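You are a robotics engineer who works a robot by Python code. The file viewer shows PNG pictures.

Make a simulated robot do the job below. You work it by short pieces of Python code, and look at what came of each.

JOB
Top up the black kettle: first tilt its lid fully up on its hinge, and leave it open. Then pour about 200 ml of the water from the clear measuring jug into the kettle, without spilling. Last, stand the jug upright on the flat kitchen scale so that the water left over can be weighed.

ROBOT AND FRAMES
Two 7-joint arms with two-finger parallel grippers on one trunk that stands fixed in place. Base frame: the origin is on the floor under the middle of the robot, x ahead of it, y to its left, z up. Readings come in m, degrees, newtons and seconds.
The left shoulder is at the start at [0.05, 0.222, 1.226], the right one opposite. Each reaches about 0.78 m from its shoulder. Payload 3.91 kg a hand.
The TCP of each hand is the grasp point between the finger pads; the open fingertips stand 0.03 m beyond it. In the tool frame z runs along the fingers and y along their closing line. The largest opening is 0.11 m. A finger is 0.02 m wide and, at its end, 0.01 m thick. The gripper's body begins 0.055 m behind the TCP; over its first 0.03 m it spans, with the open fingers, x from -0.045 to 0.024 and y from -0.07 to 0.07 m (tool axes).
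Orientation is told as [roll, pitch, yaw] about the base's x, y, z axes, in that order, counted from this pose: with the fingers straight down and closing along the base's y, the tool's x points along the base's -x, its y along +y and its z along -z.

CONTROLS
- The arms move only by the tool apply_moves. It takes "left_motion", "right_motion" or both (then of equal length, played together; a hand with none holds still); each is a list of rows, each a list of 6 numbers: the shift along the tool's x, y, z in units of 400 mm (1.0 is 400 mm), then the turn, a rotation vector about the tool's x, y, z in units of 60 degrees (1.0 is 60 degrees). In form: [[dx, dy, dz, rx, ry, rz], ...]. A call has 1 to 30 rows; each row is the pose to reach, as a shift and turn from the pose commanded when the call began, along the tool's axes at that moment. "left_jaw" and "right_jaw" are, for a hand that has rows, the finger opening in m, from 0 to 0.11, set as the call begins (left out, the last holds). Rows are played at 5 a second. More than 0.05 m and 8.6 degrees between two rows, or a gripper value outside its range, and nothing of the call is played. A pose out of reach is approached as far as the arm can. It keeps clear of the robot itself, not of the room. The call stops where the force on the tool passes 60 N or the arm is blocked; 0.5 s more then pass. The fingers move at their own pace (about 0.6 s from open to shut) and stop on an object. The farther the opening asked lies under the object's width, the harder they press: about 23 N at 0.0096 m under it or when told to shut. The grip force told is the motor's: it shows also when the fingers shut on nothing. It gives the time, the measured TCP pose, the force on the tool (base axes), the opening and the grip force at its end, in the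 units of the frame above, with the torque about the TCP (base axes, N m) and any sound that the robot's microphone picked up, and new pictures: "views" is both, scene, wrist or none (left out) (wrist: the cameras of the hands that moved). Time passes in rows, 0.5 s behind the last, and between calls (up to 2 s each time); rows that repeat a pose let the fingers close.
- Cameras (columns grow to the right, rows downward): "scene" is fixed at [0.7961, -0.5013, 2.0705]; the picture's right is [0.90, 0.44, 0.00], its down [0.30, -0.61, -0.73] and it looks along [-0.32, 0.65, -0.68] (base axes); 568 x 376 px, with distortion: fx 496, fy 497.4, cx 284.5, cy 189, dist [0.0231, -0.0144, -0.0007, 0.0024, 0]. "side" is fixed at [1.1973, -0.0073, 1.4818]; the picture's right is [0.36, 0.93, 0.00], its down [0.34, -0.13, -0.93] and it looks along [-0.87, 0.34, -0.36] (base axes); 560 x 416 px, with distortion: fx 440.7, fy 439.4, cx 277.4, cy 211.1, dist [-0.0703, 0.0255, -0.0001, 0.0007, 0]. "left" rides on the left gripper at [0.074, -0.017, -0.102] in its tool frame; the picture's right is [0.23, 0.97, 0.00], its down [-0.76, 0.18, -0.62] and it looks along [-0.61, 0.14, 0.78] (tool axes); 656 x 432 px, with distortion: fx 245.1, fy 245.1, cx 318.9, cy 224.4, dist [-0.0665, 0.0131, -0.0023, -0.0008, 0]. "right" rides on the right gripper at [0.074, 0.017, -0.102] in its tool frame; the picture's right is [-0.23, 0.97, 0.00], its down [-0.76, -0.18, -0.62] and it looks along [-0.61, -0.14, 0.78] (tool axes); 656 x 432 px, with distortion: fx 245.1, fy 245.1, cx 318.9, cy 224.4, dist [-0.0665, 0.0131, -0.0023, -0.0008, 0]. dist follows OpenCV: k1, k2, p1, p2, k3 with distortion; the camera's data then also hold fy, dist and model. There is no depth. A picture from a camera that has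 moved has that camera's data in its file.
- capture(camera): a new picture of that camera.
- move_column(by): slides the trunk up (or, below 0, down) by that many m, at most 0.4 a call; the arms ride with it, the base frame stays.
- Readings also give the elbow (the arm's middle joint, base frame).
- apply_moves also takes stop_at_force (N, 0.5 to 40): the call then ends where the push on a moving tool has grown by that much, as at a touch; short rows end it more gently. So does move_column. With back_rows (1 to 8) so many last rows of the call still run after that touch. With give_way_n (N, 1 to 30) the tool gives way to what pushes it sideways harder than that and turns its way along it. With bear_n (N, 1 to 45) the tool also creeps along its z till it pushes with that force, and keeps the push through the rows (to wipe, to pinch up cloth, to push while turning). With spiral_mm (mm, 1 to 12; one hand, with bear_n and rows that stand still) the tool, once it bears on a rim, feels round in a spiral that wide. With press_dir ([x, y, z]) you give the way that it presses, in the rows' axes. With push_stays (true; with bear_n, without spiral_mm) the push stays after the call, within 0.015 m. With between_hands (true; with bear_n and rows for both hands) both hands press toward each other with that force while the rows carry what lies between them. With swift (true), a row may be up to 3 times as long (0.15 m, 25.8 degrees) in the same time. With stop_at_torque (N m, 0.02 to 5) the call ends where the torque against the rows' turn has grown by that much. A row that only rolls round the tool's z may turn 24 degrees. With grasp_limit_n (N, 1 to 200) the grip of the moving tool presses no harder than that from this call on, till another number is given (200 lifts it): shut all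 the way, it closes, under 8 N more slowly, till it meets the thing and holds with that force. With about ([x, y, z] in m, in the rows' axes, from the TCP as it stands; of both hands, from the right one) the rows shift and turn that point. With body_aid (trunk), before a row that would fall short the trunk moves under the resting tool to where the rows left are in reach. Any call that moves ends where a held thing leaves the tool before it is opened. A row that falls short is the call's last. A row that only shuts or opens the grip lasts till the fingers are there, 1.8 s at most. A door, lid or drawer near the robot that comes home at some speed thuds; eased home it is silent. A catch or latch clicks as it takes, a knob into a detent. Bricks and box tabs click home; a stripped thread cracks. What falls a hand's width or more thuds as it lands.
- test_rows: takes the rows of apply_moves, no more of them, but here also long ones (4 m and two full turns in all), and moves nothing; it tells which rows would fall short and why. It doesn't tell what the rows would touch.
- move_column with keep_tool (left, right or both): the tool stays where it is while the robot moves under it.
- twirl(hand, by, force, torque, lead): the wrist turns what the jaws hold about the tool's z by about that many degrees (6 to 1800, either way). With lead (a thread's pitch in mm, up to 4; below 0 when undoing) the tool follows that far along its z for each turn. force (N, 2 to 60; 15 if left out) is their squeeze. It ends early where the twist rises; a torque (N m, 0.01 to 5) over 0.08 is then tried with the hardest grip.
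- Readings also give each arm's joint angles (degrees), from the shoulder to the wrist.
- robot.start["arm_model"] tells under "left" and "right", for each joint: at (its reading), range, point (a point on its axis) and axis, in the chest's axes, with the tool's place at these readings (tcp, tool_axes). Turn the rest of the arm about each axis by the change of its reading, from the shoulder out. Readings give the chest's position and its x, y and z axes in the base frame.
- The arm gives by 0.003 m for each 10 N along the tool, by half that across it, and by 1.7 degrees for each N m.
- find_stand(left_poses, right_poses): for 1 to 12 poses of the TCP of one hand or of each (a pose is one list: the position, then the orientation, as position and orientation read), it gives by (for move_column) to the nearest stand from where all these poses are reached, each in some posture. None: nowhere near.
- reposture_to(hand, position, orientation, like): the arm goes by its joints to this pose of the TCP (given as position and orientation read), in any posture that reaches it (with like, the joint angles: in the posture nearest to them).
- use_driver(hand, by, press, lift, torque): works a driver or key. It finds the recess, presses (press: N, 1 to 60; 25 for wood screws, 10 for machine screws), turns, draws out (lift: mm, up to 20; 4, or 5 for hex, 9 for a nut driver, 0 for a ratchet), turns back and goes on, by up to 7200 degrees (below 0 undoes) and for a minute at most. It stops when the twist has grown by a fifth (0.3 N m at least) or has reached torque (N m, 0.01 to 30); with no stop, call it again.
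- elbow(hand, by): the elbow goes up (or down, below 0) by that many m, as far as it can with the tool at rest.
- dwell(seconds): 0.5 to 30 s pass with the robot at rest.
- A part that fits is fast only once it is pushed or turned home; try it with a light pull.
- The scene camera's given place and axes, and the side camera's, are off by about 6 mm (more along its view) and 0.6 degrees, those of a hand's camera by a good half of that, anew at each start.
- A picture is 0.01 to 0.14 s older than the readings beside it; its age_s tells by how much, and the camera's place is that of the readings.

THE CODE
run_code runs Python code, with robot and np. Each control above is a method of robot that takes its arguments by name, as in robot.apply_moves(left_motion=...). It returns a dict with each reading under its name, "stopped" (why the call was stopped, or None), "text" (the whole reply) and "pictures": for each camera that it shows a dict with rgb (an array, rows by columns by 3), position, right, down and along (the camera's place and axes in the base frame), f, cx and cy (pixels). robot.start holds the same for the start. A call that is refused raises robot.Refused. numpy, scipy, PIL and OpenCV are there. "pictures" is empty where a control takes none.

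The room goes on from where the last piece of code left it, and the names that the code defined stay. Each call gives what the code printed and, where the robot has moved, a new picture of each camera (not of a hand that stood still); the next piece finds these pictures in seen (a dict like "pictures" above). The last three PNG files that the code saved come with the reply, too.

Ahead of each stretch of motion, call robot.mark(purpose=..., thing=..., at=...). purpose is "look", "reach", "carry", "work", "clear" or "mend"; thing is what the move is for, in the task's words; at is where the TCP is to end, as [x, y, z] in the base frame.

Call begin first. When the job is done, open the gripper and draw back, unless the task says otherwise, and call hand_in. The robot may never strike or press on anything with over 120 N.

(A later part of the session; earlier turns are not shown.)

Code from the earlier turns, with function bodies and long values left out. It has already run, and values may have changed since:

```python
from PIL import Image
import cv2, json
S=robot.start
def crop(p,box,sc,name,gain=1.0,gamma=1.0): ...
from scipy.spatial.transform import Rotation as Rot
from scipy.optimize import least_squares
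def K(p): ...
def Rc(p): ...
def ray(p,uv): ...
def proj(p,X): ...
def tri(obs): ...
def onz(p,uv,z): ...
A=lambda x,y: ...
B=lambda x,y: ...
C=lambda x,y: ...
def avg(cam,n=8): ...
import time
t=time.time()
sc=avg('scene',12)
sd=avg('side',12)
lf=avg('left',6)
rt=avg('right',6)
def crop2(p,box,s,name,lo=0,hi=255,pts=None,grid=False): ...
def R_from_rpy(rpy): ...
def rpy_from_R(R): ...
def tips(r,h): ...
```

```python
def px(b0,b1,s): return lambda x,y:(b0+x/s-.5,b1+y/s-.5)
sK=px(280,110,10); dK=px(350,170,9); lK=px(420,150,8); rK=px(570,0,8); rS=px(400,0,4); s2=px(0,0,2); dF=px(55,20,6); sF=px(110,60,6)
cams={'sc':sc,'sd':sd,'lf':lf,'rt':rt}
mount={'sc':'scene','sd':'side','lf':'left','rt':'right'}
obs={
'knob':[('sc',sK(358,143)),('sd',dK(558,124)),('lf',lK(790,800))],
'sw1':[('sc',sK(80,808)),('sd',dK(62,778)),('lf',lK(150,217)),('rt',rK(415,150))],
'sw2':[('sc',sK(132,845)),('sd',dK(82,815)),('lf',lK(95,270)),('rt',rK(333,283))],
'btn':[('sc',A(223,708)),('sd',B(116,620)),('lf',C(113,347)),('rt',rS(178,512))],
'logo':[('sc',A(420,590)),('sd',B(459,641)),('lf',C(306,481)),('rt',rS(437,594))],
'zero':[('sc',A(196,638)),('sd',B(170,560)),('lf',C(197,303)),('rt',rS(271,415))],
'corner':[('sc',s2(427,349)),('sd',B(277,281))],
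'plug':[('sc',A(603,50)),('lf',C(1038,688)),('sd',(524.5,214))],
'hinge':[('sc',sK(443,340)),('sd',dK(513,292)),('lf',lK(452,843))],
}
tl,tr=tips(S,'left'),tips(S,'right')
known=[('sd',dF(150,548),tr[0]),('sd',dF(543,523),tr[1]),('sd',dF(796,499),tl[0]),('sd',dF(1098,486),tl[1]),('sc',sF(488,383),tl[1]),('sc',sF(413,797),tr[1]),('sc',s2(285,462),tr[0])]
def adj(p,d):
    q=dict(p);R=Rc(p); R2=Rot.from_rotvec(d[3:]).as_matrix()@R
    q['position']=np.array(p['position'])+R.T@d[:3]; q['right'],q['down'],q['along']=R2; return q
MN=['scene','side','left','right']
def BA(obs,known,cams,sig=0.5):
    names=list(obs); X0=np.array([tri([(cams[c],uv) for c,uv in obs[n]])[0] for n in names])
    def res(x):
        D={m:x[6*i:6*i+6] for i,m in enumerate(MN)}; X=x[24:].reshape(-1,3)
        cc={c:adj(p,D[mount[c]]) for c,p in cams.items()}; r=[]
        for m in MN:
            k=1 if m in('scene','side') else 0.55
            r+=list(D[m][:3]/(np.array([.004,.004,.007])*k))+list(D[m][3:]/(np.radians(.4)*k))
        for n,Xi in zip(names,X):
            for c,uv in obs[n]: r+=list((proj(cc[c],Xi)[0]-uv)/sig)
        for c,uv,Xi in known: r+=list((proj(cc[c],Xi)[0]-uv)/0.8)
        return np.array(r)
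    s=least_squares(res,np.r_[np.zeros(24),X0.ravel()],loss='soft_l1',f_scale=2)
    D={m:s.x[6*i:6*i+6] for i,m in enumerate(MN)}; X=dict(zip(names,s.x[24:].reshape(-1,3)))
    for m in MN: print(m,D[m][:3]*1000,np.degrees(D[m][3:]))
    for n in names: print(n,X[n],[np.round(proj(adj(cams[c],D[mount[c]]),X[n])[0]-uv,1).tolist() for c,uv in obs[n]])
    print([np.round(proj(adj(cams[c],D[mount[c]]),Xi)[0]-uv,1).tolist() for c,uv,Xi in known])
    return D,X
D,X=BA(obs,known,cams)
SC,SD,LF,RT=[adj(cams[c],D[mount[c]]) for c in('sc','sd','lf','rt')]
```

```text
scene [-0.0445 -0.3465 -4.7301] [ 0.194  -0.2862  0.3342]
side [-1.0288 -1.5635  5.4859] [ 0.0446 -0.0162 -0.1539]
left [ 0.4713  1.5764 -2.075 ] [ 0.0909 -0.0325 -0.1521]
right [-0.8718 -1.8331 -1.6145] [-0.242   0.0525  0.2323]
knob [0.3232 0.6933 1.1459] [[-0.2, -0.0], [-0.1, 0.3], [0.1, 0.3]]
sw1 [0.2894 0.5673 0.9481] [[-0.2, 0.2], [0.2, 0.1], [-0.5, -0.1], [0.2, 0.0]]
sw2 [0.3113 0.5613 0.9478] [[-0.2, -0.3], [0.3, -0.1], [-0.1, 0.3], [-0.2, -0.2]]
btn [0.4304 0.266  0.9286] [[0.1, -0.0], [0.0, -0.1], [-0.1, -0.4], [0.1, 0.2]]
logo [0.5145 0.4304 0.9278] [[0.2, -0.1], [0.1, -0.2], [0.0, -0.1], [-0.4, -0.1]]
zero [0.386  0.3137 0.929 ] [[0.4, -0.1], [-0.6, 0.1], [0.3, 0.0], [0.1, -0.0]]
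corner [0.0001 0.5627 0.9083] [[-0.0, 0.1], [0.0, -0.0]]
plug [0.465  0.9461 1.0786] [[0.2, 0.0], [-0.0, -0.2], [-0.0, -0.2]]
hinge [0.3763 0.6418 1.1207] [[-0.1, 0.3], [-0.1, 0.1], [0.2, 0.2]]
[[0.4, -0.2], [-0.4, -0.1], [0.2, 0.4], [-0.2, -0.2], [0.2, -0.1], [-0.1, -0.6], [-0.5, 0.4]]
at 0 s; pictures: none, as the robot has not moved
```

```python
def circ(c,r,n=72):
    t=np.linspace(0,2*np.pi,n,endpoint=False); return np.c_[c[0]+r*np.cos(t),c[1]+r*np.sin(t),np.full(n,c[2])]
def fitcirc(o,x0,fixz=None):
    def res(x):
        z=x[2] if fixz is None else fixz
        return [np.linalg.norm(onz(p,uv,z)[:2]-x[:2])-x[3] for p,uv in o]+[1e-6*(x[2]-z)]
    s=least_squares(res,x0); return s.x,np.round(s.fun*1000,1)
sJ=px(345,250,10); dJ=px(265,305,8)
ow=[(SC,sJ(*q)) for q in[(193,520),(235,432),(360,387),(480,420),(560,500),(580,570),(540,672),(420,722),(300,692),(220,610)]]+[(SD,dJ(*q)) for q in[(322,670),(380,555),(540,503),(700,540),(800,625),(826,700),(780,805),(620,868),(450,835),(350,750)]]
wat,r_=fitcirc(ow,[.7,.29,.95,.05]);print('water',wat,r_)
orim=[(SC,sJ(*q)) for q in[(200,310),(228,218),(300,165),(682,370),(655,465),(580,530),(470,542),(360,520),(270,460)]]+[(SD,dJ(*q)) for q in[(287,285),(315,200),(400,145),(540,108),(680,122),(900,355),(850,440),(750,478),(400,450),(320,385)]]
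rim,r_=fitcirc(orim,[.7,.29,1.05,.06]);print('rim',rim,r_)
ok=[(SC,sK(*q)) for q in[(190,258),(222,303),(300,342),(380,353),(495,328),(545,275),(557,245)]]+[(SD,dK(*q)) for q in[(330,225),(400,270),(470,297),(600,303),(700,293),(750,268)]]+[(LF,lK(*q)) for q in[(460,775),(500,710),(590,640),(710,598),(790,585)]]
kr,r_=fitcirc(ok,[.34,.68,1.12,.055]);print('kettle rim',kr,r_)
print('spout tip kettle',tri([(SC,sK(278,95)),(LF,lK(990,635))]))
print('handle tip',tri([(SC,sJ(228,868)),(SD,dJ(130,852))]))
print('handle bend',tri([(SC,sJ(245,600)),(SD,dJ(125,400))]))
print('jug spout',onz(SC,sJ(535,138),rim[2]),onz(SD,dJ(935,240),rim[2]), tri([(SC,sJ(535,138)),(SD,dJ(935,240))]))
ob=[(SC,sJ(*q)) for q in[(208,700),(240,760),(290,792),(380,815),(460,795),(500,755)]]
for z in(.905,.91,.915): print(z,fitcirc(ob,[.7,.29,z,.045],z))
# scale corners
for q in[(135,578),(402,505),(490,675),(205,750)]: print(onz(SC,A(*q),.9285))
for q in[(185,492),(532,572),(455,748),(58,640)]: print(onz(SD,B(*q),.9285))
print('counter edge',[onz(SC,s2(*q),.908) for q in[(427,349),(563,750),(752,286),(1000,625)]])
print('mug',tri([(SC,A(138,392)),(SD,B(300,322))]),'bowl',tri([(SC,A(598,382)),(SD,B(885,535))]),'timer',tri([(SC,A(702,525)),(SD,B(880,715))]))
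crop2(SC,(345,250,425,345),10,'a.png',60,130,pts=[circ(wat,wat[3]),circ(rim,rim[3])])
crop2(SD,(265,305,395,416),8,'b.png',50,130,pts=[circ(wat,wat[3]),circ(rim,rim[3])])
crop2(SD,(0,0,560,416),2,'c.png',0,160)
```

```text
water [0.7091 0.2806 0.9586 0.0506] [-0.2 -0.1  0.3  0.5 -0.  -0.6 -0.6  0.8  0.9 -1.  -0.2 -0.1  0.4 -0.1 -0.1  0.1 -0.1  0.1  0.2 -0.3  0. ]
rim [0.7095 0.2787 1.0547 0.0596] [-0.2  0.7  0.1 -0.6  0.2  2.1  0.5  1.2  0.5 -1.9 -0.9 -1.8  0.9  1.3 -0.6  0.4 -2.2  0.3 -0.2  0. ]
kettle rim [0.3344 0.6824 1.1188 0.0579] [ 0.4  0.2 -0.3 -0.4  0.  -0.8  1.4  0.3 -2.   3.8 -1.3 -0.6 -0.  -0.6  0.4  0.5 -1.4  0.5  0. ]
spout tip kettle (array([0.2773, 0.7373, 1.1213]), [array([-0. ,  0.1]), array([0.1, 0.1])])
handle tip (array([0.7006, 0.1874, 0.937 ]), [array([ 0. , -0.2]), array([-0.2,  0.3])])
handle bend (array([0.6899, 0.1919, 1.0412]), [array([-0.1,  0.5]), array([ 0.5, -0.6])])
jug spout [0.7125 0.3493 1.0547] [0.7205 0.3491 1.0547] (array([0.7118, 0.3557, 1.0469]), [array([-0.,  0.]), array([ 0., -0.])])
0.905 (array([0.71  , 0.2761, 0.905 , 0.042 ]), array([-0.5,  1. , -0.3, -0.3,  0. ,  0.1,  0. ]))
0.91 (array([0.7104, 0.2727, 0.91  , 0.0418]), array([-0.5,  1. , -0.3, -0.3,  0. ,  0.1,  0. ]))
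0.915 (array([0.7107, 0.2694, 0.915 , 0.0416]), array([-0.5,  1. , -0.3, -0.3,  0. ,  0.1,  0. ]))
[0.3181 0.3437 0.9285]
[0.4695 0.5025 0.9285]
[0.589  0.3781 0.9285]
[0.4346 0.2282 0.9285]
[0.3174 0.3524 0.9285]
[0.4729 0.5018 0.9285]
[0.593  0.382  0.9285]
[0.4367 0.2307 0.9285]
counter edge [array([-0.0002,  0.5633,  0.908 ]), array([0.5434, 0.0113, 0.908 ]), array([0.455 , 0.9934, 0.908 ]), array([0.9935, 0.4346, 0.908 ])]
mug (array([0.264 , 0.4538, 1.0036]), [array([-0.,  0.]), array([ 0., -0.])]) bowl (array([0.5711, 0.6595, 0.9715]), [array([ 0.2, -0.3]), array([-0.4,  0.3])]) timer (array([0.688 , 0.5522, 0.9657]), [array([ 0. , -0.1]), array([-0.1,  0.1])])
at 0 s; pictures: a.png, b.png, c.png
```

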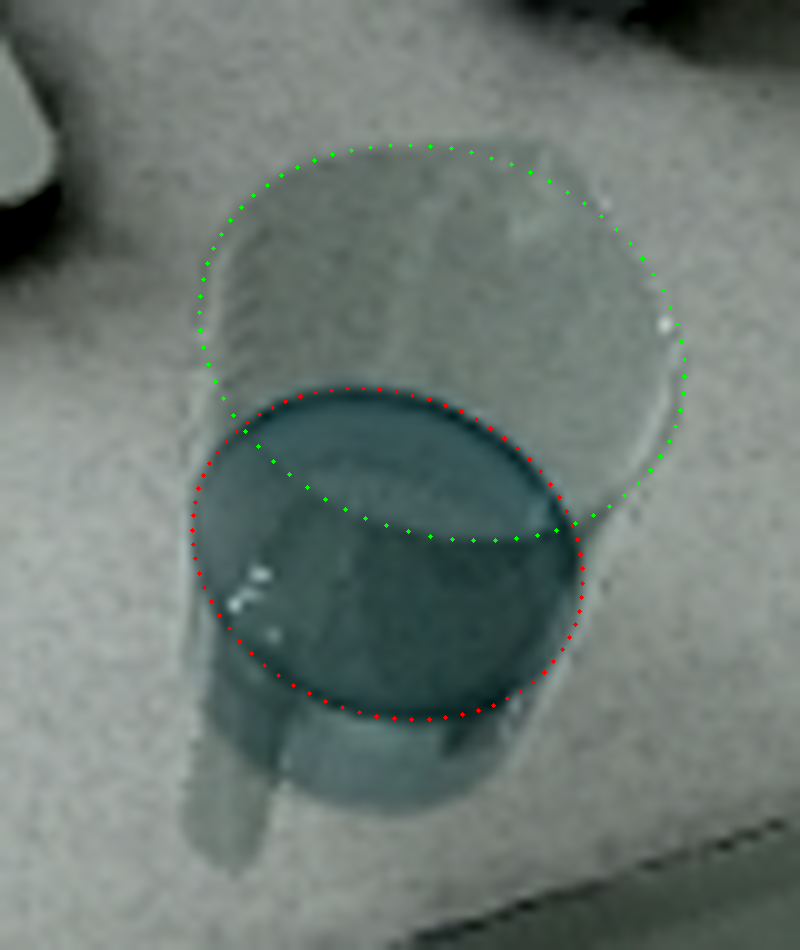

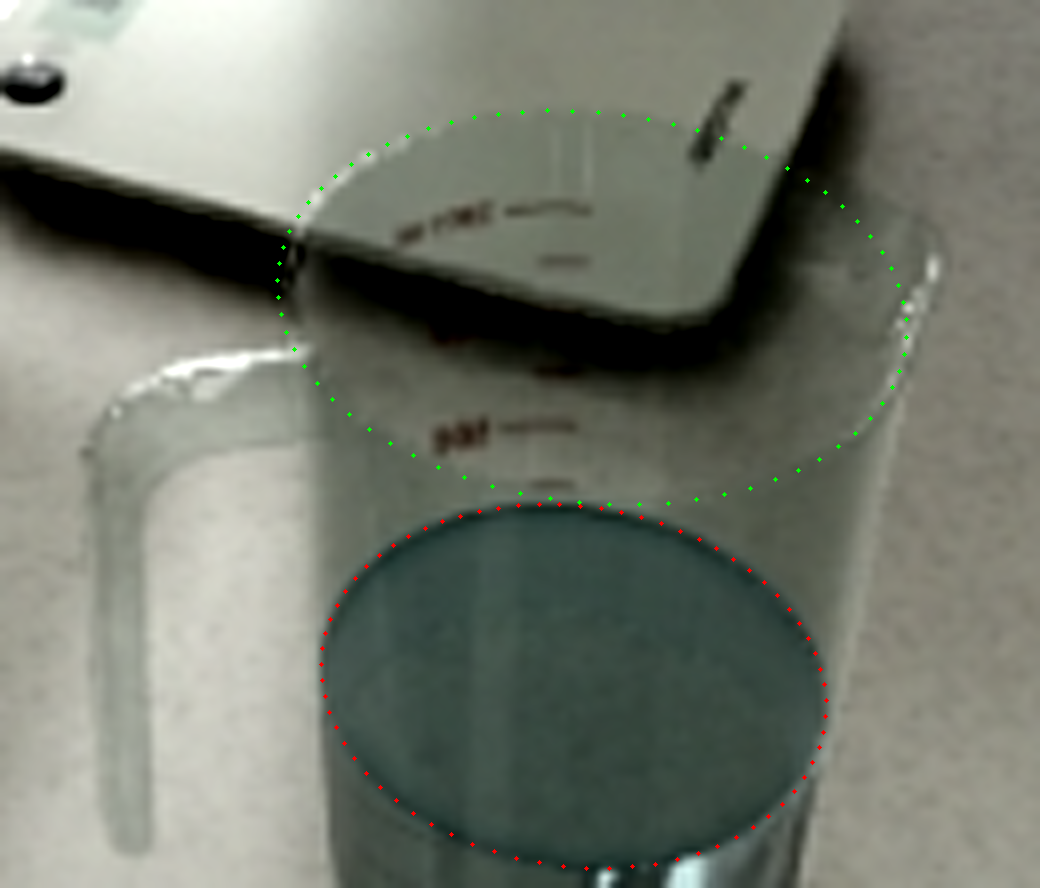

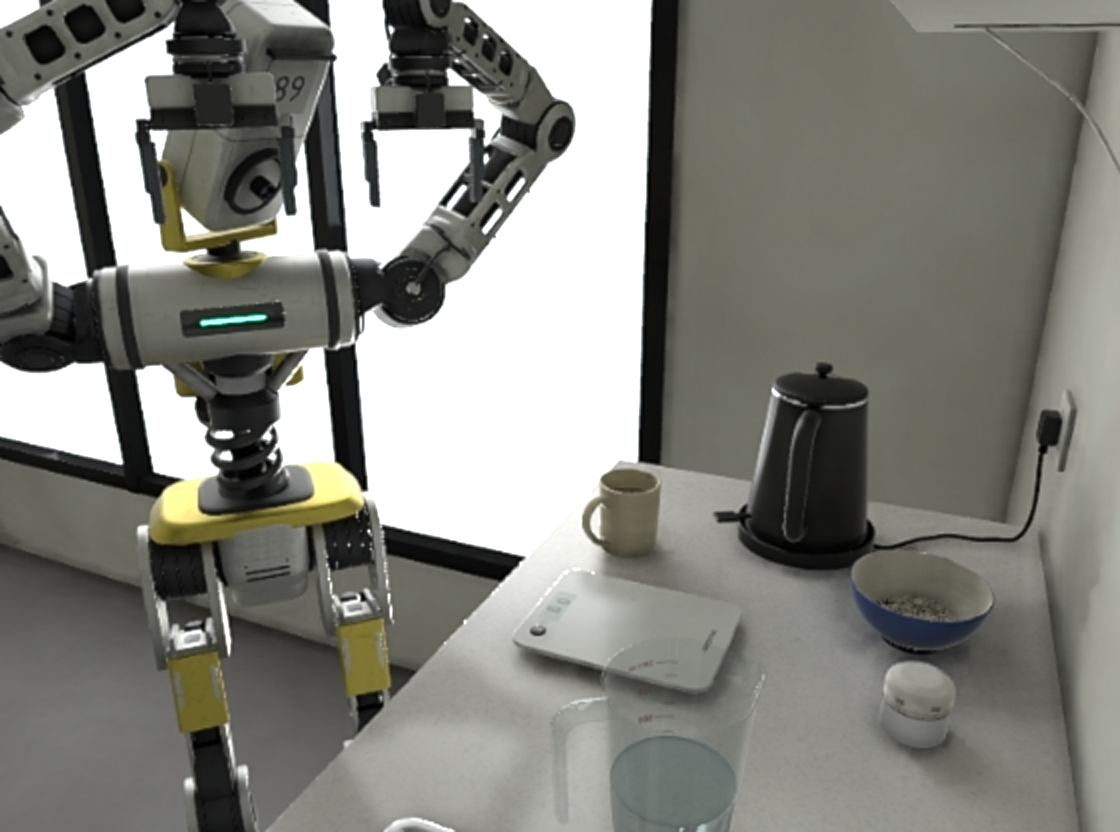

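```python
AM=S['arm_model']
def fk(q,h='left',full=False):
    m=AM[h]; R=np.eye(3); t=np.zeros(3); pts=[]
    for i in range(7):
        a=np.array(m['axis'][i]);a/=np.linalg.norm(a);p=np.array(m['point'][i])
        pts.append(R@p+t)
        Ri=cv2.Rodrigues(a*np.radians(q[i]-m['at'][i]))[0]
        t=R@(p-Ri@p)+t; R=R@Ri
    P=R@np.array(m['tcp'])+t; Rt=R@np.array(m['tool_axes']).T
    return (P,Rt,np.array(pts)) if full else (P,Rt)
lo,hi=np.array(AM['left']['range']).T
def ik(P,R,q0,cz=1.2268,w=0.0005):
    Pc=np.array(P)-[0,0,cz]; mid=(lo+hi)/2; half=(hi-lo)/2
    def res(q):
        p,r=fk(q); return np.r_[(p-Pc)*10,cv2.Rodrigues(r@R.T)[0].ravel()*2,w*20*((q-mid)/half)**6]
    s=least_squares(res,np.clip(q0,lo+.01,hi-.01),bounds=(lo,hi),x_scale=30,max_nfev=60)
    return s.x,np.linalg.norm(s.fun[:3])/10,np.degrees(np.linalg.norm(s.fun[3:6])/2)
def U(az): return np.array([np.cos(np.radians(az)),np.sin(np.radians(az)),0])
Z=np.array([0,0,1.])
def Rside(az,pitch):
    z=U(az)*np.cos(np.radians(pitch))-Z*np.sin(np.radians(pitch)); x=U(az)*np.sin(np.radians(pitch))+Z*np.cos(np.radians(pitch))
    return np.c_[x,np.cross(z,x),z]
def rot(a,deg): return Rot.from_rotvec(np.array(a)/np.linalg.norm(a)*np.radians(deg)).as_matrix()
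p,r,pts=fk(AM['left']['at'],full=True);print(np.linalg.norm(pts[3]-pts[1]),np.linalg.norm(pts[5]-pts[3]))
print(fk([0,0,0,2,0,0,0],full=True))
# room
print('floor/wall',[onz(SC,s2(*q),0) for q in[(320,537),(455,500)]],[onz(SD,s2(*q),0) for q in[(0,538),(410,668)]])
for z in(1.45,1.5,1.55,1.6): print('shelf',z,[onz(SC,s2(*q),z) for q in[(697,0),(1136,412)]],onz(SD,s2(917,32),z))
# jug frame: x to spout, z up, origin bottom centre
JC=np.array([.7093,.2800,.905]); JAZ=84.
def jugR(az,t=0): return rot(Z,az)@rot([0,1,0],t)
LIP=np.array([.070,0,.150]); KC=np.array([.3344,.6824,1.119])
def pour_pose(g,az,t,lip):
    Rj=jugR(az,t); o=lip-Rj@LIP; return o+Rj@g[0],Rj@g[1]
rng=np.random.default_rng(0)
for gaz,gp in[(-6,10),(4,10),(4,20),(14,10)]:
    Rg=Rside(gaz,gp); Pg=JC+Z*.04-Rg[:,2]*.012
    g=(jugR(JAZ).T@(Pg-JC),jugR(JAZ).T@Rg)
    print('grasp',gaz,gp,ik(Pg,Rg,[40,20,0,60,0,0,0]))
    for az in(30,40,50):
        for t in(30,78):
            P,R=pour_pose(g,az,t,KC-U(az)*.02+U(136)*.012+Z*.035)
            q,e,er=ik(P,R,[60,100,60,70,0,90,0])
            print('  ',az,t,P,np.round(q),round(e,4),round(er,1),fk(q,full=True)[2][[3,5]].round(2).tolist())
```

```text
0.29831696230687255 0.2886808098921714
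(array([ 0.0667,  0.2221, -0.776 ]), array([[-0.9994,  0.    ,  0.0349],
       [ 0.    ,  1.    , -0.0001],
       [-0.0349, -0.0001, -0.9994]]), array([[ 0.05  ,  0.1578,  0.    ],
       [ 0.05  ,  0.2222,  0.    ],
       [ 0.05  ,  0.2222, -0.0893],
       [ 0.07  ,  0.2222, -0.2976],
       [ 0.0533,  0.2222, -0.3904],
       [ 0.0601,  0.2222, -0.5862],
       [ 0.062 ,  0.2222, -0.6411]]))
floor/wall [array([-0.4767,  0.646 ,  0.    ]), array([-0.227 ,  0.9093,  0.    ])] [array([-2.0544, -0.8844,  0.    ]), array([-0.8036,  0.3353,  0.    ])]
shelf 1.45 [array([0.3107, 0.9325, 1.45  ]), array([0.9744, 0.277 , 1.45  ])] [ 1.6171 -0.39    1.45  ]
shelf 1.5 [array([0.3497, 0.8173, 1.5   ]), array([0.9603, 0.2144, 1.5   ])] [0.9372 0.2233 1.5   ]
shelf 1.55 [array([0.3887, 0.7022, 1.55  ]), array([0.9461, 0.1518, 1.55  ])] [0.2574 0.8366 1.55  ]
shelf 1.6 [array([0.4277, 0.5871, 1.6   ]), array([0.9319, 0.0892, 1.6   ])] [-0.4224  1.4499  1.6   ]
grasp -6 10 (array([  32.4716,    9.7569,    0.0411,   59.1031, -129.3678,   16.2215,  -43.2096]), np.float64(1.8059224501684336e-06), np.float64(0.0011264921274919992))
   30 30 [0.2033 0.6337 1.0955] [-66.  73.  57.  43. -16. 115. -80.] 0.0218 8.0 [[-0.01, 0.51, -0.04], [0.11, 0.77, -0.1]]
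   30 78 [0.1985 0.6309 1.2   ] [-66.  69.  79.  53. -13. 115.  -8.] 0.0334 12.3 [[-0.03, 0.51, -0.04], [0.11, 0.76, -0.02]]
   40 30 [0.2151 0.6133 1.0955] [-50.  69.  56.  44. -25. 115. -71.] 0.0 0.0 [[-0.01, 0.51, -0.07], [0.11, 0.77, -0.1]]
   40 78 [0.2108 0.6097 1.2   ] [-66.  70.  79.  52. -14. 115.  -8.] 0.0075 2.8 [[-0.03, 0.51, -0.04], [0.11, 0.76, -0.02]]
   50 30 [0.2302 0.5952 1.0955] [-44.  56.  67.  64. -37. 102. -57.] 0.0 0.0 [[-0.05, 0.48, -0.11], [0.1, 0.73, -0.1]]
   50 78 [0.2267 0.591  1.2   ] [-44.  62.  79.  64. -30. 106.   5.] 0.0 0.0 [[-0.03, 0.49, -0.09], [0.1, 0.74, -0.02]]
grasp 4 10 (array([  38.7816,   25.1113,  -38.7458,   61.1311,  -35.5367,  -21.3267, -100.8462]), np.float64(6.030178929548921e-09), np.float64(0.0))
   30 30 [0.2019 0.6326 1.0966] [-66.  74.  60.  40. -20. 115. -78.] 0.0053 1.9 [[-0.01, 0.51, -0.04], [0.1, 0.78, -0.08]]
   30 78 [0.1982 0.6305 1.202 ] [-66.  69.  86.  55. -25. 115.  -7.] 0.0308 11.5 [[-0.03, 0.51, -0.04], [0.11, 0.76, 0.01]]
   40 30 [0.2138 0.612  1.0966] [-30.  57.  73.  58. -55. 114. -52.] 0.0 0.0 [[-0.02, 0.48, -0.13], [0.09, 0.75, -0.09]]
   40 78 [0.2106 0.6093 1.202 ] [-66.  70.  87.  54. -26. 115.  -4.] 0.0054 2.0 [[-0.03, 0.51, -0.04], [0.11, 0.76, 0.01]]
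   50 30 [0.2292 0.5938 1.0966] [-41.  49.  74.  75. -49.  96. -47.] 0.0 0.0 [[-0.06, 0.46, -0.14], [0.08, 0.7, -0.09]]
   50 78 [0.2265 0.5906 1.202 ] [-47.  62.  85.  67. -39. 107.   9.] 0.0 0.0 [[-0.04, 0.49, -0.08], [0.1, 0.73, 0.01]]
grasp 4 20 (array([  53.3665,   34.251 ,  -66.0154,   64.0241,   -7.2607,  -30.2324, -101.8084]), np.float64(7.19001827457118e-10), np.float64(0.0))
   30 30 [0.2031 0.6327 1.0983] [-66.  74.  68.  44. -33. 115. -76.] 0.0087 3.3 [[-0.01, 0.51, -0.03], [0.11, 0.77, -0.06]]
   30 78 [0.2002 0.6311 1.2024] [-66.  69.  85.  58. -26. 115.  -7.] 0.0475 17.6 [[-0.03, 0.51, -0.04], [0.13, 0.75, 0.01]]
   40 30 [0.215  0.6123 1.0983] [-50.  64.  71.  57. -45. 110. -60.] 0.0 0.0 [[-0.03, 0.5, -0.08], [0.11, 0.75, -0.06]]
   40 78 [0.2125 0.6102 1.2024] [-66.  70.  86.  57. -26. 115.  -4.] 0.0223 8.3 [[-0.02, 0.51, -0.04], [0.13, 0.75, 0.01]]
   50 30 [0.2303 0.5943 1.0983] [-44.  54.  75.  73. -52. 100. -47.] 0.0 0.0 [[-0.06, 0.48, -0.12], [0.1, 0.71, -0.06]]
   50 78 [0.2282 0.5917 1.2024] [-56.  70.  84.  57. -32. 115.   2.] 0.0 0.0 [[-0.02, 0.51, -0.05], [0.13, 0.75, 0.02]]
grasp 14 10 (array([ 44.0374,  24.6633, -50.7514,  59.7938, -37.3341, -37.2704, -88.9197]), np.float64(1.1392355636117017e-09), np.float64(0.0))
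   30 30 [0.2006 0.6313 1.0976] [-51.  64.  72.  50. -43. 111. -64.] 0.0 0.0 [[-0.03, 0.5, -0.08], [0.08, 0.76, -0.07]]
   30 78 [0.1981 0.6299 1.204 ] [-66.  69.  92.  57. -37. 115.  -5.] 0.0285 10.7 [[-0.03, 0.51, -0.04], [0.11, 0.75, 0.03]]
   40 30 [0.2129 0.6105 1.0976] [-44.  52.  77.  70. -51. 100. -50.] 0.0 0.0 [[-0.06, 0.47, -0.12], [0.07, 0.72, -0.07]]
   40 78 [0.2107 0.6086 1.204 ] [-66.  69.  94.  58. -38. 115.   0.] 0.0044 1.6 [[-0.03, 0.51, -0.03], [0.11, 0.75, 0.04]]
   50 30 [0.2285 0.5921 1.0976] [-38.  43.  79.  85. -61.  91. -38.] 0.0 0.0 [[-0.07, 0.44, -0.16], [0.07, 0.68, -0.07]]
   50 78 [0.2267 0.5899 1.204 ] [-49.  63.  90.  71. -47. 108.  14.] 0.0 0.0 [[-0.04, 0.5, -0.08], [0.1, 0.72, 0.05]]
at 0 s; pictures: none, as the robot has not moved
```

```python
from scipy.spatial.transform import Slerp
def pose(r,h='left'): return np.array(r[h+'_position'],float),R_from_rpy(r[h+'_orientation'])
def rows_from(base,poses):
    p0,R0=base
    return [list(map(float,np.r_[R0.T@(p-p0)/0.4,np.degrees(Rot.from_matrix(R0.T@R).as_rotvec())/60])) for p,R in poses]
def lerp(a,b,s):
    return a[0]+(b[0]-a[0])*s, Rot.from_rotvec(Rot.from_matrix(b[1]@a[1].T).as_rotvec()*s).as_matrix()@a[1]
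def ease(n):
    t=np.arange(1,n+1)/n; return (1-np.cos(np.pi*t))/2
def line(a,b,n): return [lerp(a,b,s) for s in ease(n)]
def steps(base,poses):
    L=[base]+list(poses)
    return max(np.linalg.norm(a[0]-b[0]) for a,b in zip(L,L[1:])),max(np.degrees(Rot.from_matrix(a[1].T@b[1]).magnitude()) for a,b in zip(L,L[1:]))
KN=X['knob'].copy(); HG=X['hinge'].copy(); KAZ=136.
HA=np.cross(U(KAZ),Z)   # opening axis
print(HA, rot(HA,90)@(KN-HG))
Rk=R_from_rpy([0,0,KAZ-180])
def lidpose(a,b,depth=0.022):
    k=HG+rot(HA,a)@(KN-HG); R=rot(HA,b)@Rk; return k-R[:,2]*depth,R
cmd=pose(S)
hover=(lidpose(0,0)[0]+Z*0.055,Rk)
ps=line(cmd,hover,16); print(steps(cmd,ps))
r=robot.test_rows(left_motion=rows_from(cmd,ps+[lidpose(a,a*.6) for a in(0,15,30,45,60,75,90,105,115)])); print(r['text']); print(r.keys())
q=np.array(S['left_joint angles'])
for P,R in ps[1::2]+[lidpose(a,a*.6) for a in(0,30,60,90,115)]:
    q,e,er=ik(P,R,q); print(P,q.round(),round(e,4),round(er,1))
```

```text
[ 0.6947  0.7193 -0.    ] [ 0.0183 -0.0173  0.0739]
(np.float64(0.050387878757576075), np.float64(4.282262202602253))
left hand would fall short: row 7, 8, 9, 10, 11, 12, 13, 14, 15, 16, 17, 18, 19, 20, 21, 22, 23, 24, 25 (row 7: joint 6, 7 at its end (1 is at the shoulder); short by 0.042 m and 4.0 degrees; another posture of the arm reaches the last pose; with body_aid the robot looks for a place from which the rows are in reach)
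dict_keys(['stopped', 'text', 'left hand would fall short', 'pictures'])
[0.1616 0.2491 1.376 ] [  25.  136.   34.  113.  -19.  114. -138.] 0.0 0.0
[0.1798 0.2991 1.3588] [  31.  134.   20.  113.  -27.  113. -153.] 0.0 0.0
[0.2071 0.374  1.333 ] [  34.  127.    7.  110.  -41.  115. -172.] 0.0 0.0
[0.2392 0.4624 1.3025] [  38.  113.    0.  109.  -58.  115. -172.] 0.0357 11.9
[0.2714 0.5507 1.272 ] [  39.  105.   -6.  105.  -74.  115. -172.] 0.0738 27.3
[0.2986 0.6257 1.2462] [  35.  100.   -6.  100.  -86.  115. -172.] 0.107 41.3
[0.3168 0.6757 1.2289] [ -44.  146.  -74.   43. -146.  -92. -115.] 0.0 0.0
[0.3232 0.6933 1.2229] [ -49.  139.  -76.   30. -140.  -97. -114.] 0.0 0.0
[0.3232 0.6933 1.1679] [ -50.  141.  -68.   43. -146.  -86. -116.] 0.0 0.0
[0.3443 0.6729 1.2004] [ -53.  147.  -62.   37. -164.  -88. -105.] 0.0086 2.4
[0.3748 0.6435 1.2151] [ -66.  147.  -67.   15. -164. -102.  -97.] 0.0207 5.5
[0.4073 0.6121 1.2075] [ -66.  147.  -70.    7. -164. -109.  -96.] 0.0582 17.2
[0.4301 0.5901 1.1849] [ -66.  147.  -74.    2. -164. -112.  -96.] 0.1057 28.3
at 0 s; pictures: scene, side
```

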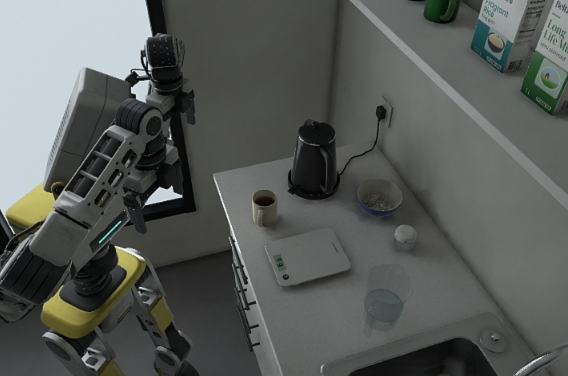

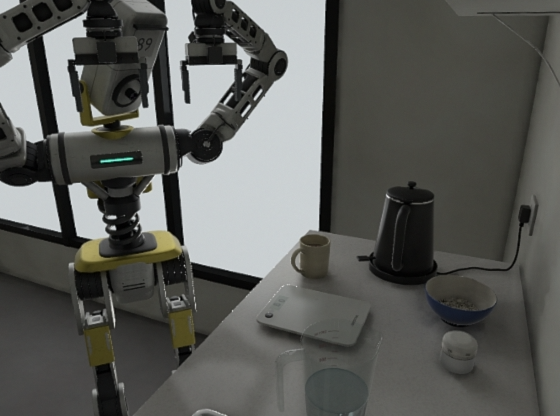

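```python
def jac(q):
    m=AM['left']; R=np.eye(3); t=np.zeros(3); ax=[];pt=[]
    for i in range(7):
        a=np.array(m['axis'][i]);a/=np.linalg.norm(a);p=np.array(m['point'][i])
        pt.append(R@p+t);ax.append(R@a)
        Ri=cv2.Rodrigues(a*np.radians(q[i]-m['at'][i]))[0]
        t=R@(p-Ri@p)+t; R=R@Ri
    P=R@np.array(m['tcp'])+t; Rt=R@np.array(m['tool_axes']).T
    ax=np.array(ax);pt=np.array(pt)
    return P,Rt,np.r_[np.cross(ax,P-pt).T,ax.T*0.25]
mid=(lo+hi)/2; half=(hi-lo)/2
def dls(P,R,q,it=60,cz=1.2268,k=0.05):
    q=np.array(q,float);Pc=P-np.array([0,0,cz])
    for i in range(it):
        p,r,J=jac(q); e=np.r_[Pc-p,0.25*cv2.Rodrigues(R@r.T)[0].ravel()]
        Ji=J.T@np.linalg.inv(J@J.T+1e-4*np.eye(6))
        g=-k*((q-mid)/half)**5 if i<it-8 else np.zeros(7)
        dq=Ji@e+(np.eye(7)-Ji@J)@g
        dq*=min(1,0.3/(np.abs(dq).max()+1e-9)); q=np.clip(q+np.degrees(dq),lo,hi)
    p,r,J=jac(q)
    return q,np.linalg.norm(Pc-p),np.degrees(np.linalg.norm(cv2.Rodrigues(R@r.T)[0]))
def allik(P,R,n=40):
    out=[]
    for i in range(n):
        q,e,er=dls(P,R,rng.uniform(lo,hi),80,k=0.3)
        if e<.001 and er<.5 and all(np.abs(q-o).max()>25 for o in out): out.append(q)
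    return out
def lidp(R0,a,b,depth=0.022):
    k=HG+rot(HA,a)@(KN-HG); R=rot(HA,b)@R0; return k-R[:,2]*depth,R
Rg=Rside(0,12); Pg=JC+Z*.045-Rg[:,2]*.012
for name,R0,f in[('B',Rk,.6),('B1',Rk,1.),('A15',Rside(46,15),1),('C40',Rside(46,40),1),('C60',Rside(46,60),1)]:
    print(name)
    for q0 in allik(*lidp(R0,0,0),25):
        if q0[1]>90: continue
        q=q0;worst=0
        for a in range(0,116,10):
            q,e,er=dls(*lidp(R0,a,a*f),q,15); worst=max(worst,e)
        q1=q.copy();w2=0
        for P,R in line(lidp(R0,110,110*f),(Pg-Rg[:,2]*.1,Rg),20):
            q,e,er=dls(P,R,q,15);w2=max(w2,e)
        print('  ',q0.round(),q1.round(),round(worst,3),q.round(),round(w2,3))
```

```text
B
   [ 112.   36.   85.   43. -109.  -97. -125.] [  82.   10.   57.   41. -125.  -98. -104.] 0.0 [  17.   33.  -24.   95.  -12.  -30. -130.] 0.0
   [ 118.   78.  -94.   43. -104.  110.   98.] [ 113.   40. -143.   41. -107.  115.  116.] 0.007 [ 101.   34. -147.  100. -164.   62.  151.] 0.049
   [111.  37.  83.  43.  74.  98.  55.] [87.  8. 70. 41. 41. 94. 80.] 0.0 [ 21.  39. -32.  95. 163.  31.  63.] 0.038
B1
   [119.  36.  96.  43.  57.  92.  58.] [69. 12. 63. 32. 17. 97. 90.] 0.0 [ 21.  38. -31.  95. 164.  31.  61.] 0.021
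   [ 118.   78.  -94.   43. -104.  110.   98.] [  91.   34. -147.   31. -134.  115.  107.] 0.031 [ 101.   34. -147.  100. -164.   62.  151.] 0.048
   [ 112.   36.   85.   43. -108.  -97. -125.] [  63.   17.   35.   32. -135. -101.  -97.] 0.0 [  18.   34.  -25.   95.  -13.  -30. -128.] 0.0
   [ 114.   78.  -88.   43.   74. -111.  -83.] [  91.   34. -147.   31.   46. -115.  -73.] 0.032 [  72.   53. -108.   95.  -27.  -47.  -60.] 0.037
A15
   [103.  14. 101. 115. -18. -76.  75.] [ 46. -13.  62. 119.  -7. -34.  31.] 0.0 [ 18. -14.  26.  95.  25. -38. 134.] 0.006
   [ -17.   40.   63.  115. -152.   60.   15.] [ -66.   83.   57.  124. -164.   88.  -12.] 0.086 [ -66.  147.    8.  104. -164.   74.  172.] 0.174
   [ -43.   49.   67.  115.   28.  -50. -143.] [ -66.   83.   57.  119.  -14.  -84. -172.] 0.015 [-66. 147.  18.  97. -19. -63. -21.] 0.1
   [ 74.  12.  88. 115.  -5. -82. 103.] [ 29.  -1.  46. 119. -23. -40.  66.] 0.0 [ 18. -14.  25.  95.  25. -38. 135.] 0.0
   [ 118.   17.  107.  115.  157.   71. -120.] [  27.    1.   45.  119.  156.   41. -111.] 0.013 [ 23.  41. -36.  95. 161.  32.  68.] 0.046
C40
   [110.  14.  91. 104. -57. -68.  96.] [  43.  -13.   52.  103. -105.  -24.  127.] 0.0 [ 18. -12.  24.  95.  25. -37. 137.] 0.0
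   [118.  14.  95. 104. 119.  61. -89.] [ 47. -16.  58. 103.  67.  19. -48.] 0.0 [ 22.  40. -34.  95. 162.  32.  65.] 0.035
   [ -31.   61.   69.  104. -133.   81.   24.] [ -46.  129.    5.  103. -153.  109.   31.] 0.005 [ -66.  147.    8.  104. -164.   74.  172.] 0.174
   [ -37.   62.   72.  104.   49.  -79. -154.] [ -47.  122.   12.  103.   19. -112. -155.] 0.0 [-66. 147.  18.  97. -19. -63. -21.] 0.1
C60
   [112.  18.  86.  86. -84. -74. 117.] [  39.    4.   33.   83. -116.  -62.  148.] 0.0 [ 17. -11.  23.  95.  24. -37. 139.] 0.0
   [ -29.   75.   66.   86. -120.   96.   21.] [ -59.  144.    4.   83. -126.  111.   39.] 0.0 [ -66.  147.    8.  104. -164.   74.  172.] 0.174
   [118.  18.  90.  86.  90.  68. -64.] [ 46.  -5.  46.  83.  47.  52. -24.] 0.0 [ 22.  40. -33.  95. 163.  32.  64.] 0.033
   [ -31.   76.   67.   86.   60.  -96. -159.] [ -60.  143.    6.   83.   52. -113. -142.] 0.0 [-66. 147.  18.  97. -19. -63. -21.] 0.1
at 0 s; pictures: none, as the robot has not moved
```

```python
qs=np.array(S['left_joint angles'])
qh,e,er=dls(*hover,[112,36,85,43,-109,-97,-125]);print(qh,e,er)
def show(q0,q1,n=10):
    for s in np.linspace(0,1,n+1):
        p,R,pts=fk(q0+(q1-q0)*s,full=True); print((p+Z*1.2268).round(2),R[:,2].round(2),(pts[3]+Z*1.2268).round(2),(pts[5]+Z*1.2268).round(2))
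show(qs,qh)
# B' straight
Rk2=R_from_rpy([0,0,KAZ])
hov2=(hover[0],Rk2)
ps=line(cmd,hov2,20)
for f in(0.3,.6):
    r=robot.test_rows(left_motion=rows_from(cmd,ps+[lidp(Rk2,a,a*f) for a in(0,15,30,45,60,75,90,105,115)])); print(r['text'])
q=qs
for P,R in ps[1::3]+[lidp(Rk2,a,a*.4) for a in(0,30,60,90,115)]:
    q,e,er=dls(P,R,q); print(P,q.round(),round(e,4),round(er,1))
print();show(q,np.array([17,33,-24,95,-12,-30,-130.]))
# carry
g=(jugR(JAZ).T@(Pg-JC),jugR(JAZ).T@Rg)
q=np.array([17,33,-24,95,-12,-30,-130.])
pp=lambda t:pour_pose(g,47,t,KC-U(47)*.02+U(136)*.012+Z*.035)
seq=line((Pg-Rg[:,2]*.1,Rg),(Pg,Rg),3)+line((Pg,Rg),(Pg+Z*.12,Rg),3)+line((Pg+Z*.12,Rg),(np.array([.2,.52,1.08]),pp(0)[1]),12)+[pp(t) for t in(30,45,60,75,85)]
for P,R in seq:
    q,e,er=dls(P,R,q,20); print(P,q.round(),round(e,4),round(er,1),(fk(q,full=True)[2][[3,5]]+Z*1.2268).round(2).tolist())
```

```text
[ 119.4834   40.2654   79.3493   30.5193 -109.3661 -104.2651 -119.3387] 5.034405433428661e-16 0.0
[0.16 0.23 1.38] [-0.  0. -1.] [-0.    0.43  1.43] [0.16 0.23 1.57]
[0.18 0.22 1.48] [ 0.56 -0.44 -0.7 ] [-0.02  0.46  1.39] [0.07 0.3  1.61]
[0.13 0.26 1.61] [ 0.75 -0.67  0.  ] [-0.03  0.49  1.34] [-0.01  0.39  1.61]
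[0.   0.37 1.71] [ 0.46 -0.55  0.69] [-0.01  0.51  1.3 ] [-0.08  0.48  1.58]
[-0.14  0.54  1.7 ] [-0.09 -0.16  0.98] [0.01 0.52 1.26] [-0.12  0.57  1.51]
[-0.22  0.71  1.58] [-0.55  0.33  0.77] [0.05 0.52 1.24] [-0.12  0.65  1.43]
[-0.2   0.84  1.4 ] [-0.69  0.69  0.22] [0.1  0.52 1.23] [-0.07  0.71  1.36]
[-0.08  0.9   1.25] [-0.52  0.77 -0.36] [0.14 0.51 1.23] [0.02 0.75 1.31]
[0.08 0.88 1.16] [-0.24  0.6  -0.77] [0.18 0.49 1.25] [0.13 0.76 1.3 ]
[0.23 0.8  1.16] [-0.03  0.29 -0.96] [0.22 0.46 1.29] [0.23 0.75 1.34]
[0.32 0.69 1.22] [ 0.  0. -1.] [0.23 0.43 1.34] [0.32 0.69 1.41]
every row is in reach
every row is in reach
[0.1593 0.2428 1.3782] [  18.  131.   45.  112.  -19.  115. -124.] 0.0021 0.6
[0.1798 0.2991 1.3588] [  28.  130.   24.  113.  -28.  115. -123.] 0.0004 0.1
[0.2133 0.391  1.3271] [  35.  132.   -1.  109.  -41.  110. -119.] 0.0 0.0
[0.2524 0.4985 1.29  ] [  27.  132.  -16.   95.  -51.  102. -109.] 0.0 0.0
[0.2886 0.5981 1.2557] [ 10. 128. -19.  72. -52.  96. -98.] 0.0 0.0
[0.3141 0.6681 1.2315] [-14. 125. -12.  47. -47.  95. -92.] 0.0 0.0
[0.3232 0.6933 1.2229] [-29. 124.  -7.  31. -42.  98. -93.] 0.0 0.0
[0.3232 0.6933 1.1679] [-24. 120. -10.  43. -45.  88. -88.] 0.0 0.0
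[0.3427 0.6745 1.201 ] [-28. 128.  -8.  45. -51.  91. -82.] 0.0 0.0
[0.3719 0.6462 1.2174] [-35. 134.  -2.  47. -58.  94. -75.] 0.0 0.0
[0.4038 0.6155 1.2124] [-44. 140.   5.  46. -65.  99. -68.] 0.0 0.0
[0.4267 0.5934 1.1923] [-54. 144.  11.  44. -71. 102. -64.] 0.0 0.0

[0.43 0.59 1.19] [-0.52  0.5  -0.69] [0.26 0.4  1.35] [0.53 0.5  1.32]
[0.4  0.64 1.15] [-0.34  0.36 -0.87] [0.21 0.44 1.35] [0.47 0.57 1.31]
[0.39 0.66 1.09] [-0.1   0.2  -0.97] [0.17 0.48 1.33] [0.41 0.62 1.28]
[0.39 0.66 1.04] [ 0.17  0.04 -0.98] [0.12 0.5  1.3 ] [0.35 0.65 1.23]
[0.4  0.64 0.99] [ 0.43 -0.08 -0.9 ] [0.09 0.52 1.26] [0.32 0.66 1.16]
[0.43 0.61 0.96] [ 0.66 -0.14 -0.74] [0.07 0.52 1.21] [0.3  0.64 1.1 ]
[0.46 0.57 0.93] [ 0.83 -0.14 -0.54] [0.06 0.51 1.16] [0.31 0.59 1.04]
[0.5  0.51 0.92] [ 0.92 -0.1  -0.37] [0.06 0.49 1.1 ] [0.32 0.53 0.99]
[0.54 0.45 0.92] [ 0.97 -0.03 -0.25] [0.08 0.46 1.05] [0.35 0.45 0.97]
[0.57 0.37 0.94] [ 0.98  0.01 -0.21] [0.11 0.42 1.01] [0.39 0.37 0.98]
[0.6  0.28 0.97] [ 0.98 -0.01 -0.22] [0.14 0.38 0.99] [0.41 0.28 1.01]
[0.6242 0.28   0.9681] [  23.   33.  -28.   88.  -13.  -28. -126.] 0.0 0.0 [[0.17, 0.38, 1.0], [0.44, 0.28, 1.01]]
[0.6731 0.28   0.9577] [  33.   29.  -33.   72.  -16.  -21. -123.] 0.0 0.0 [[0.21, 0.36, 1.01], [0.49, 0.28, 1.0]]
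[0.6976 0.28   0.9525] [  38.   26.  -35.   63.  -19.  -17. -120.] 0.0 0.0 [[0.23, 0.34, 1.02], [0.51, 0.28, 0.99]]
[0.6976 0.28   0.9825] [  42.   31.  -42.   68.  -13.  -22. -118.] 0.0 0.0 [[0.24, 0.36, 1.04], [0.51, 0.28, 1.02]]
[0.6976 0.28   1.0425] [  49.   37.  -50.   76.   -2.  -30. -119.] 0.0 0.0 [[0.25, 0.39, 1.08], [0.51, 0.28, 1.08]]
[0.6976 0.28   1.0725] [  54.   40.  -53.   78.    3.  -33. -119.] 0.0 0.0 [[0.25, 0.4, 1.1], [0.51, 0.28, 1.11]]
[0.6891 0.2841 1.0726] [  54.   43.  -55.   81.    3.  -33. -117.] 0.0 0.0 [[0.24, 0.41, 1.1], [0.5, 0.29, 1.11]]
[0.6642 0.2961 1.073 ] [  53.   49.  -57.   87.    4.  -32. -115.] 0.0 0.0 [[0.22, 0.44, 1.11], [0.48, 0.3, 1.11]]
[0.6247 0.3151 1.0736] [  49.   59.  -56.   96.    4.  -28. -111.] 0.0 0.0 [[0.18, 0.47, 1.12], [0.44, 0.33, 1.11]]
[0.5732 0.34   1.0744] [  41.   71.  -53.  105.    1.  -22. -104.] 0.0 0.0 [[0.13, 0.5, 1.15], [0.39, 0.37, 1.11]]
[0.5132 0.3689 1.0753] [ 17.  85. -36. 112. -27. -13. -72.] 0.0 0.0 [[0.08, 0.52, 1.2], [0.33, 0.41, 1.11]]
[0.4488 0.4    1.0762] [  9. 106. -45. 116. -90. -27.  -0.] 0.0 0.0 [[0.05, 0.51, 1.3], [0.27, 0.46, 1.12]]
[0.3844 0.4311 1.0772] [   7.  118.  -59.  116. -107.  -46.   16.] 0.0 0.0 [[0.04, 0.49, 1.35], [0.21, 0.5, 1.12]]
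[0.3244 0.46   1.0781] [   5.  123.  -70.  112. -116.  -63.   21.] 0.0 0.0 [[0.04, 0.48, 1.37], [0.16, 0.55, 1.12]]
[0.2729 0.4849 1.0789] [   4.  124.  -79.  107. -123.  -76.   23.] 0.0 0.0 [[0.04, 0.48, 1.38], [0.11, 0.58, 1.12]]
[0.2333 0.5039 1.0795] [   3.  124.  -85.  101. -127.  -85.   23.] 0.0 0.0 [[0.04, 0.48, 1.38], [0.08, 0.61, 1.12]]
[0.2085 0.5159 1.0799] [   3.  123.  -89.   97. -129.  -91.   22.] 0.0 0.0 [[0.04, 0.48, 1.37], [0.06, 0.63, 1.12]]
[0.2  0.52 1.08] [   2.  122.  -91.   95. -129.  -93.   22.] 0.0 0.0 [[0.04, 0.48, 1.37], [0.05, 0.63, 1.12]]
[0.2266 0.6015 1.1008] [  -5.  113.  -79.   65. -131. -105.   70.] 0.0 0.0 [[0.06, 0.5, 1.32], [0.09, 0.73, 1.14]]
[0.2198 0.5942 1.1319] [  -5.  116.  -80.   66. -132. -110.   85.] 0.0 0.0 [[0.06, 0.5, 1.34], [0.09, 0.73, 1.17]]
[0.2188 0.5931 1.1644] [  -4.  118.  -79.   64. -133. -114.  104.] 0.0 0.0 [[0.06, 0.49, 1.35], [0.1, 0.74, 1.2]]
[0.2235 0.5982 1.1963] [   6.  117.  -76.   59. -138. -115.  129.] 0.0043 1.3 [[0.04, 0.5, 1.35], [0.11, 0.75, 1.23]]
[0.2297 0.6048 1.216 ] [  13.  115.  -73.   53. -142. -115.  147.] 0.0076 2.3 [[0.03, 0.5, 1.33], [0.12, 0.76, 1.24]]
at 0 s; pictures: scene, side
```

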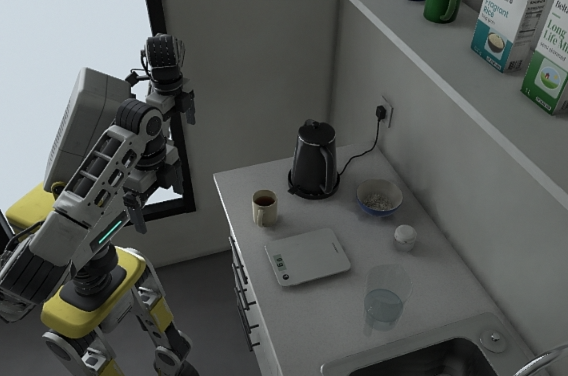

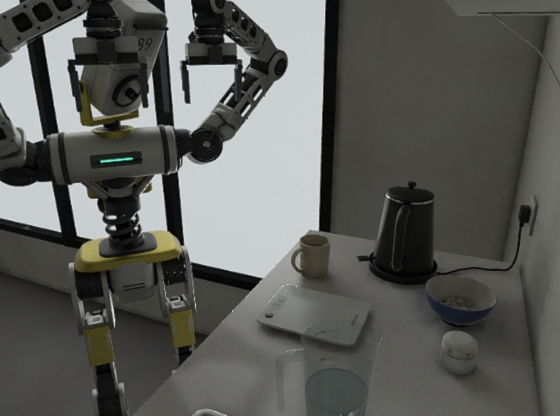

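```python
def go(poses,jaw=None,**kw):
    global cmd,last
    a=dict(left_motion=rows_from(cmd,poses),**kw)
    if jaw is not None: a['left_jaw']=jaw
    r=robot.apply_moves(**a); last=r
    m=pose(r)
    err=(m[0]-poses[-1][0])*1000; ea=np.degrees(Rot.from_matrix(m[1]@poses[-1][1].T).as_rotvec())
    cmd=poses[-1] if r['stopped'] is None else m
    print('t',r['time'],'stop',r['stopped'],'pos',m[0],'err mm',err.round(1),'deg',ea.round(1),'F',r['left_ft_force'],'T',r['left_wrist_torque'],'open',r['left_opening'],r['left_finger_force'],'q',r['left_joint angles'])
    ex=[k for k in r if k not in S]
    if ex: print({k:r[k] for k in ex})
    return r
robot.mark(purpose='reach',thing='kettle lid knob',at=list(map(float,lidp(Rk2,0,0)[0])))
hov2=(lidp(Rk2,0,0)[0]+Z*0.04,Rk2)
ps=line(cmd,hov2,26);print(steps(cmd,ps))
r=go(ps,jaw=0.06); print(r['text'])
```

```text
(np.float64(0.03142261709400773), np.float64(8.202517951570861))
t 5.6 stop None pos [0.3217 0.6917 1.2089] err mm [-1.5 -1.6  1. ] deg [-0.1  0.2  0.1] F [-0.1, -0.3, 0.1] T [0.0, 0.04, 0.01] open 0.0602 0.1 q [-26.1, 121.2, -3.1, 35.1, -48.5, 96.2, -90.1]
{"left joints allow a turn about the tool's z of": [80.0, -270.0]}
time: 5.6
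left_position: [0.3217, 0.6917, 1.2089]
left_orientation: [0.2, -0.1, 136.1]
left_ft_force: [-0.1, -0.3, 0.1]
left_wrist_torque: [0.0, 0.04, 0.01]
left_opening: 0.0602
left_finger_force: 0.1
left_joint angles: [-26.1, 121.2, -3.1, 35.1, -48.5, 96.2, -90.1]
left_elbow: [0.1345, 0.4748, 1.3533]
right_position: [0.2781, 0.0054, 1.3952]
right_orientation: [0.1, 0.0, 0.0]
right_ft_force: [0.3, -0.1, 0.1]
right_wrist_torque: [-0.01, -0.01, -0.01]
right_opening: 0.1102
right_finger_force: 0.0
right_joint angles: [137.9, 8.6, -76.2, 77.1, -43.6, 115.1, -94.5]
right_elbow: [0.2456, -0.2483, 1.4514]
left joints allow a turn about the tool's z of: [80.0, -270.0]
trunk travel left (down, up): [-0.468, 0.014]
chest position: [0.0002, -0.0006, 1.2273]
chest axes: [[1.0, 0.0, 0.0001], [0.0, 1.0, 0.0], [-0.0001, 0.0, 1.0]]
at 6 s; pictures: scene, left, side
```

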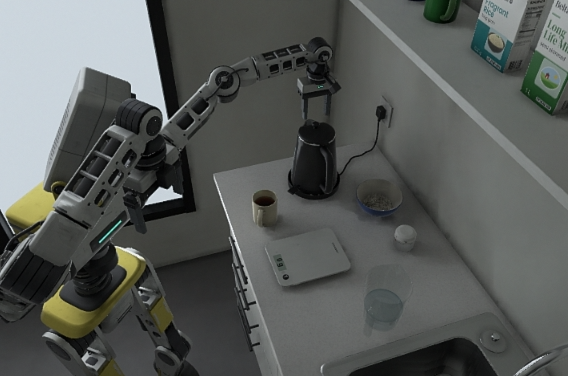

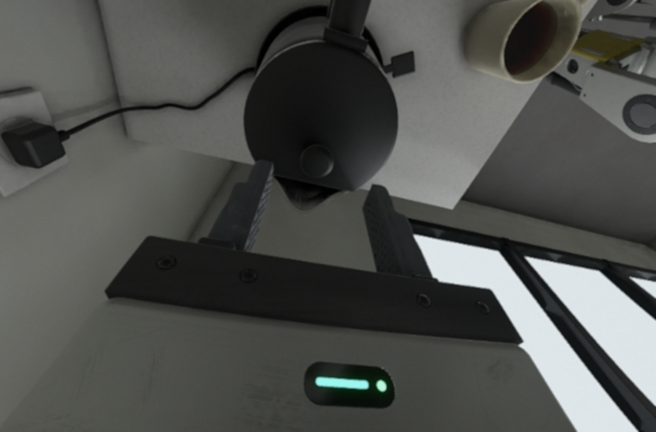

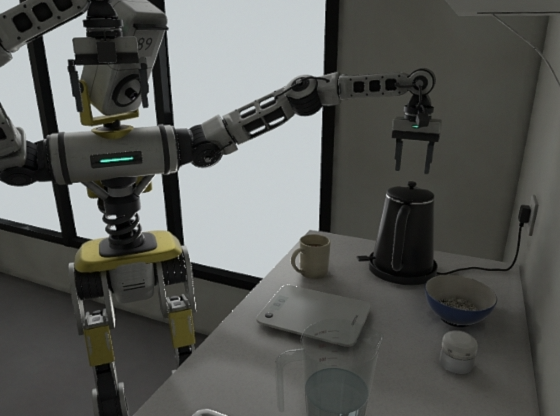

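```python
l1=avg('left',4); L1=adj(l1,D['left']); sd1=avg('side',4); SD1=adj(sd1,D['side']); sc1=avg('scene',4); SC1=adj(sc1,D['scene'])
r1=last
def padcorners(r):
    p,R=pose(r);o=r['left_opening']
    return np.array([p+R@np.array([x,s*o/2,0.03]) for s in(-1,1) for x in(-.01,.01)])
crop2(L1,(230,0,430,230),5,'a.png',0,110,pts=[np.array([KN,HG]),circ(kr,kr[3]),padcorners(r1),np.array([X['sw1'],X['sw2']])])
crop2(SD1,(375,130,450,220),10,'b.png',0,110,pts=[np.array([KN,HG]),tips(r1,'left')])
crop2(SC1,(285,85,350,160),10,'c.png',0,110,pts=[np.array([KN,HG]),tips(r1,'left')])
print(l1['position'],pose(r1)[1].T@(l1['position']-pose(r1)[0]), pose(S)[1].T@(lf['position']-pose(S)[0]))
```

```text
[0.3866 0.6525 1.3098] [ 0.0738 -0.0164 -0.1011] [ 0.0727 -0.017  -0.1035]
at 6 s; pictures: a.png, b.png, c.png
```

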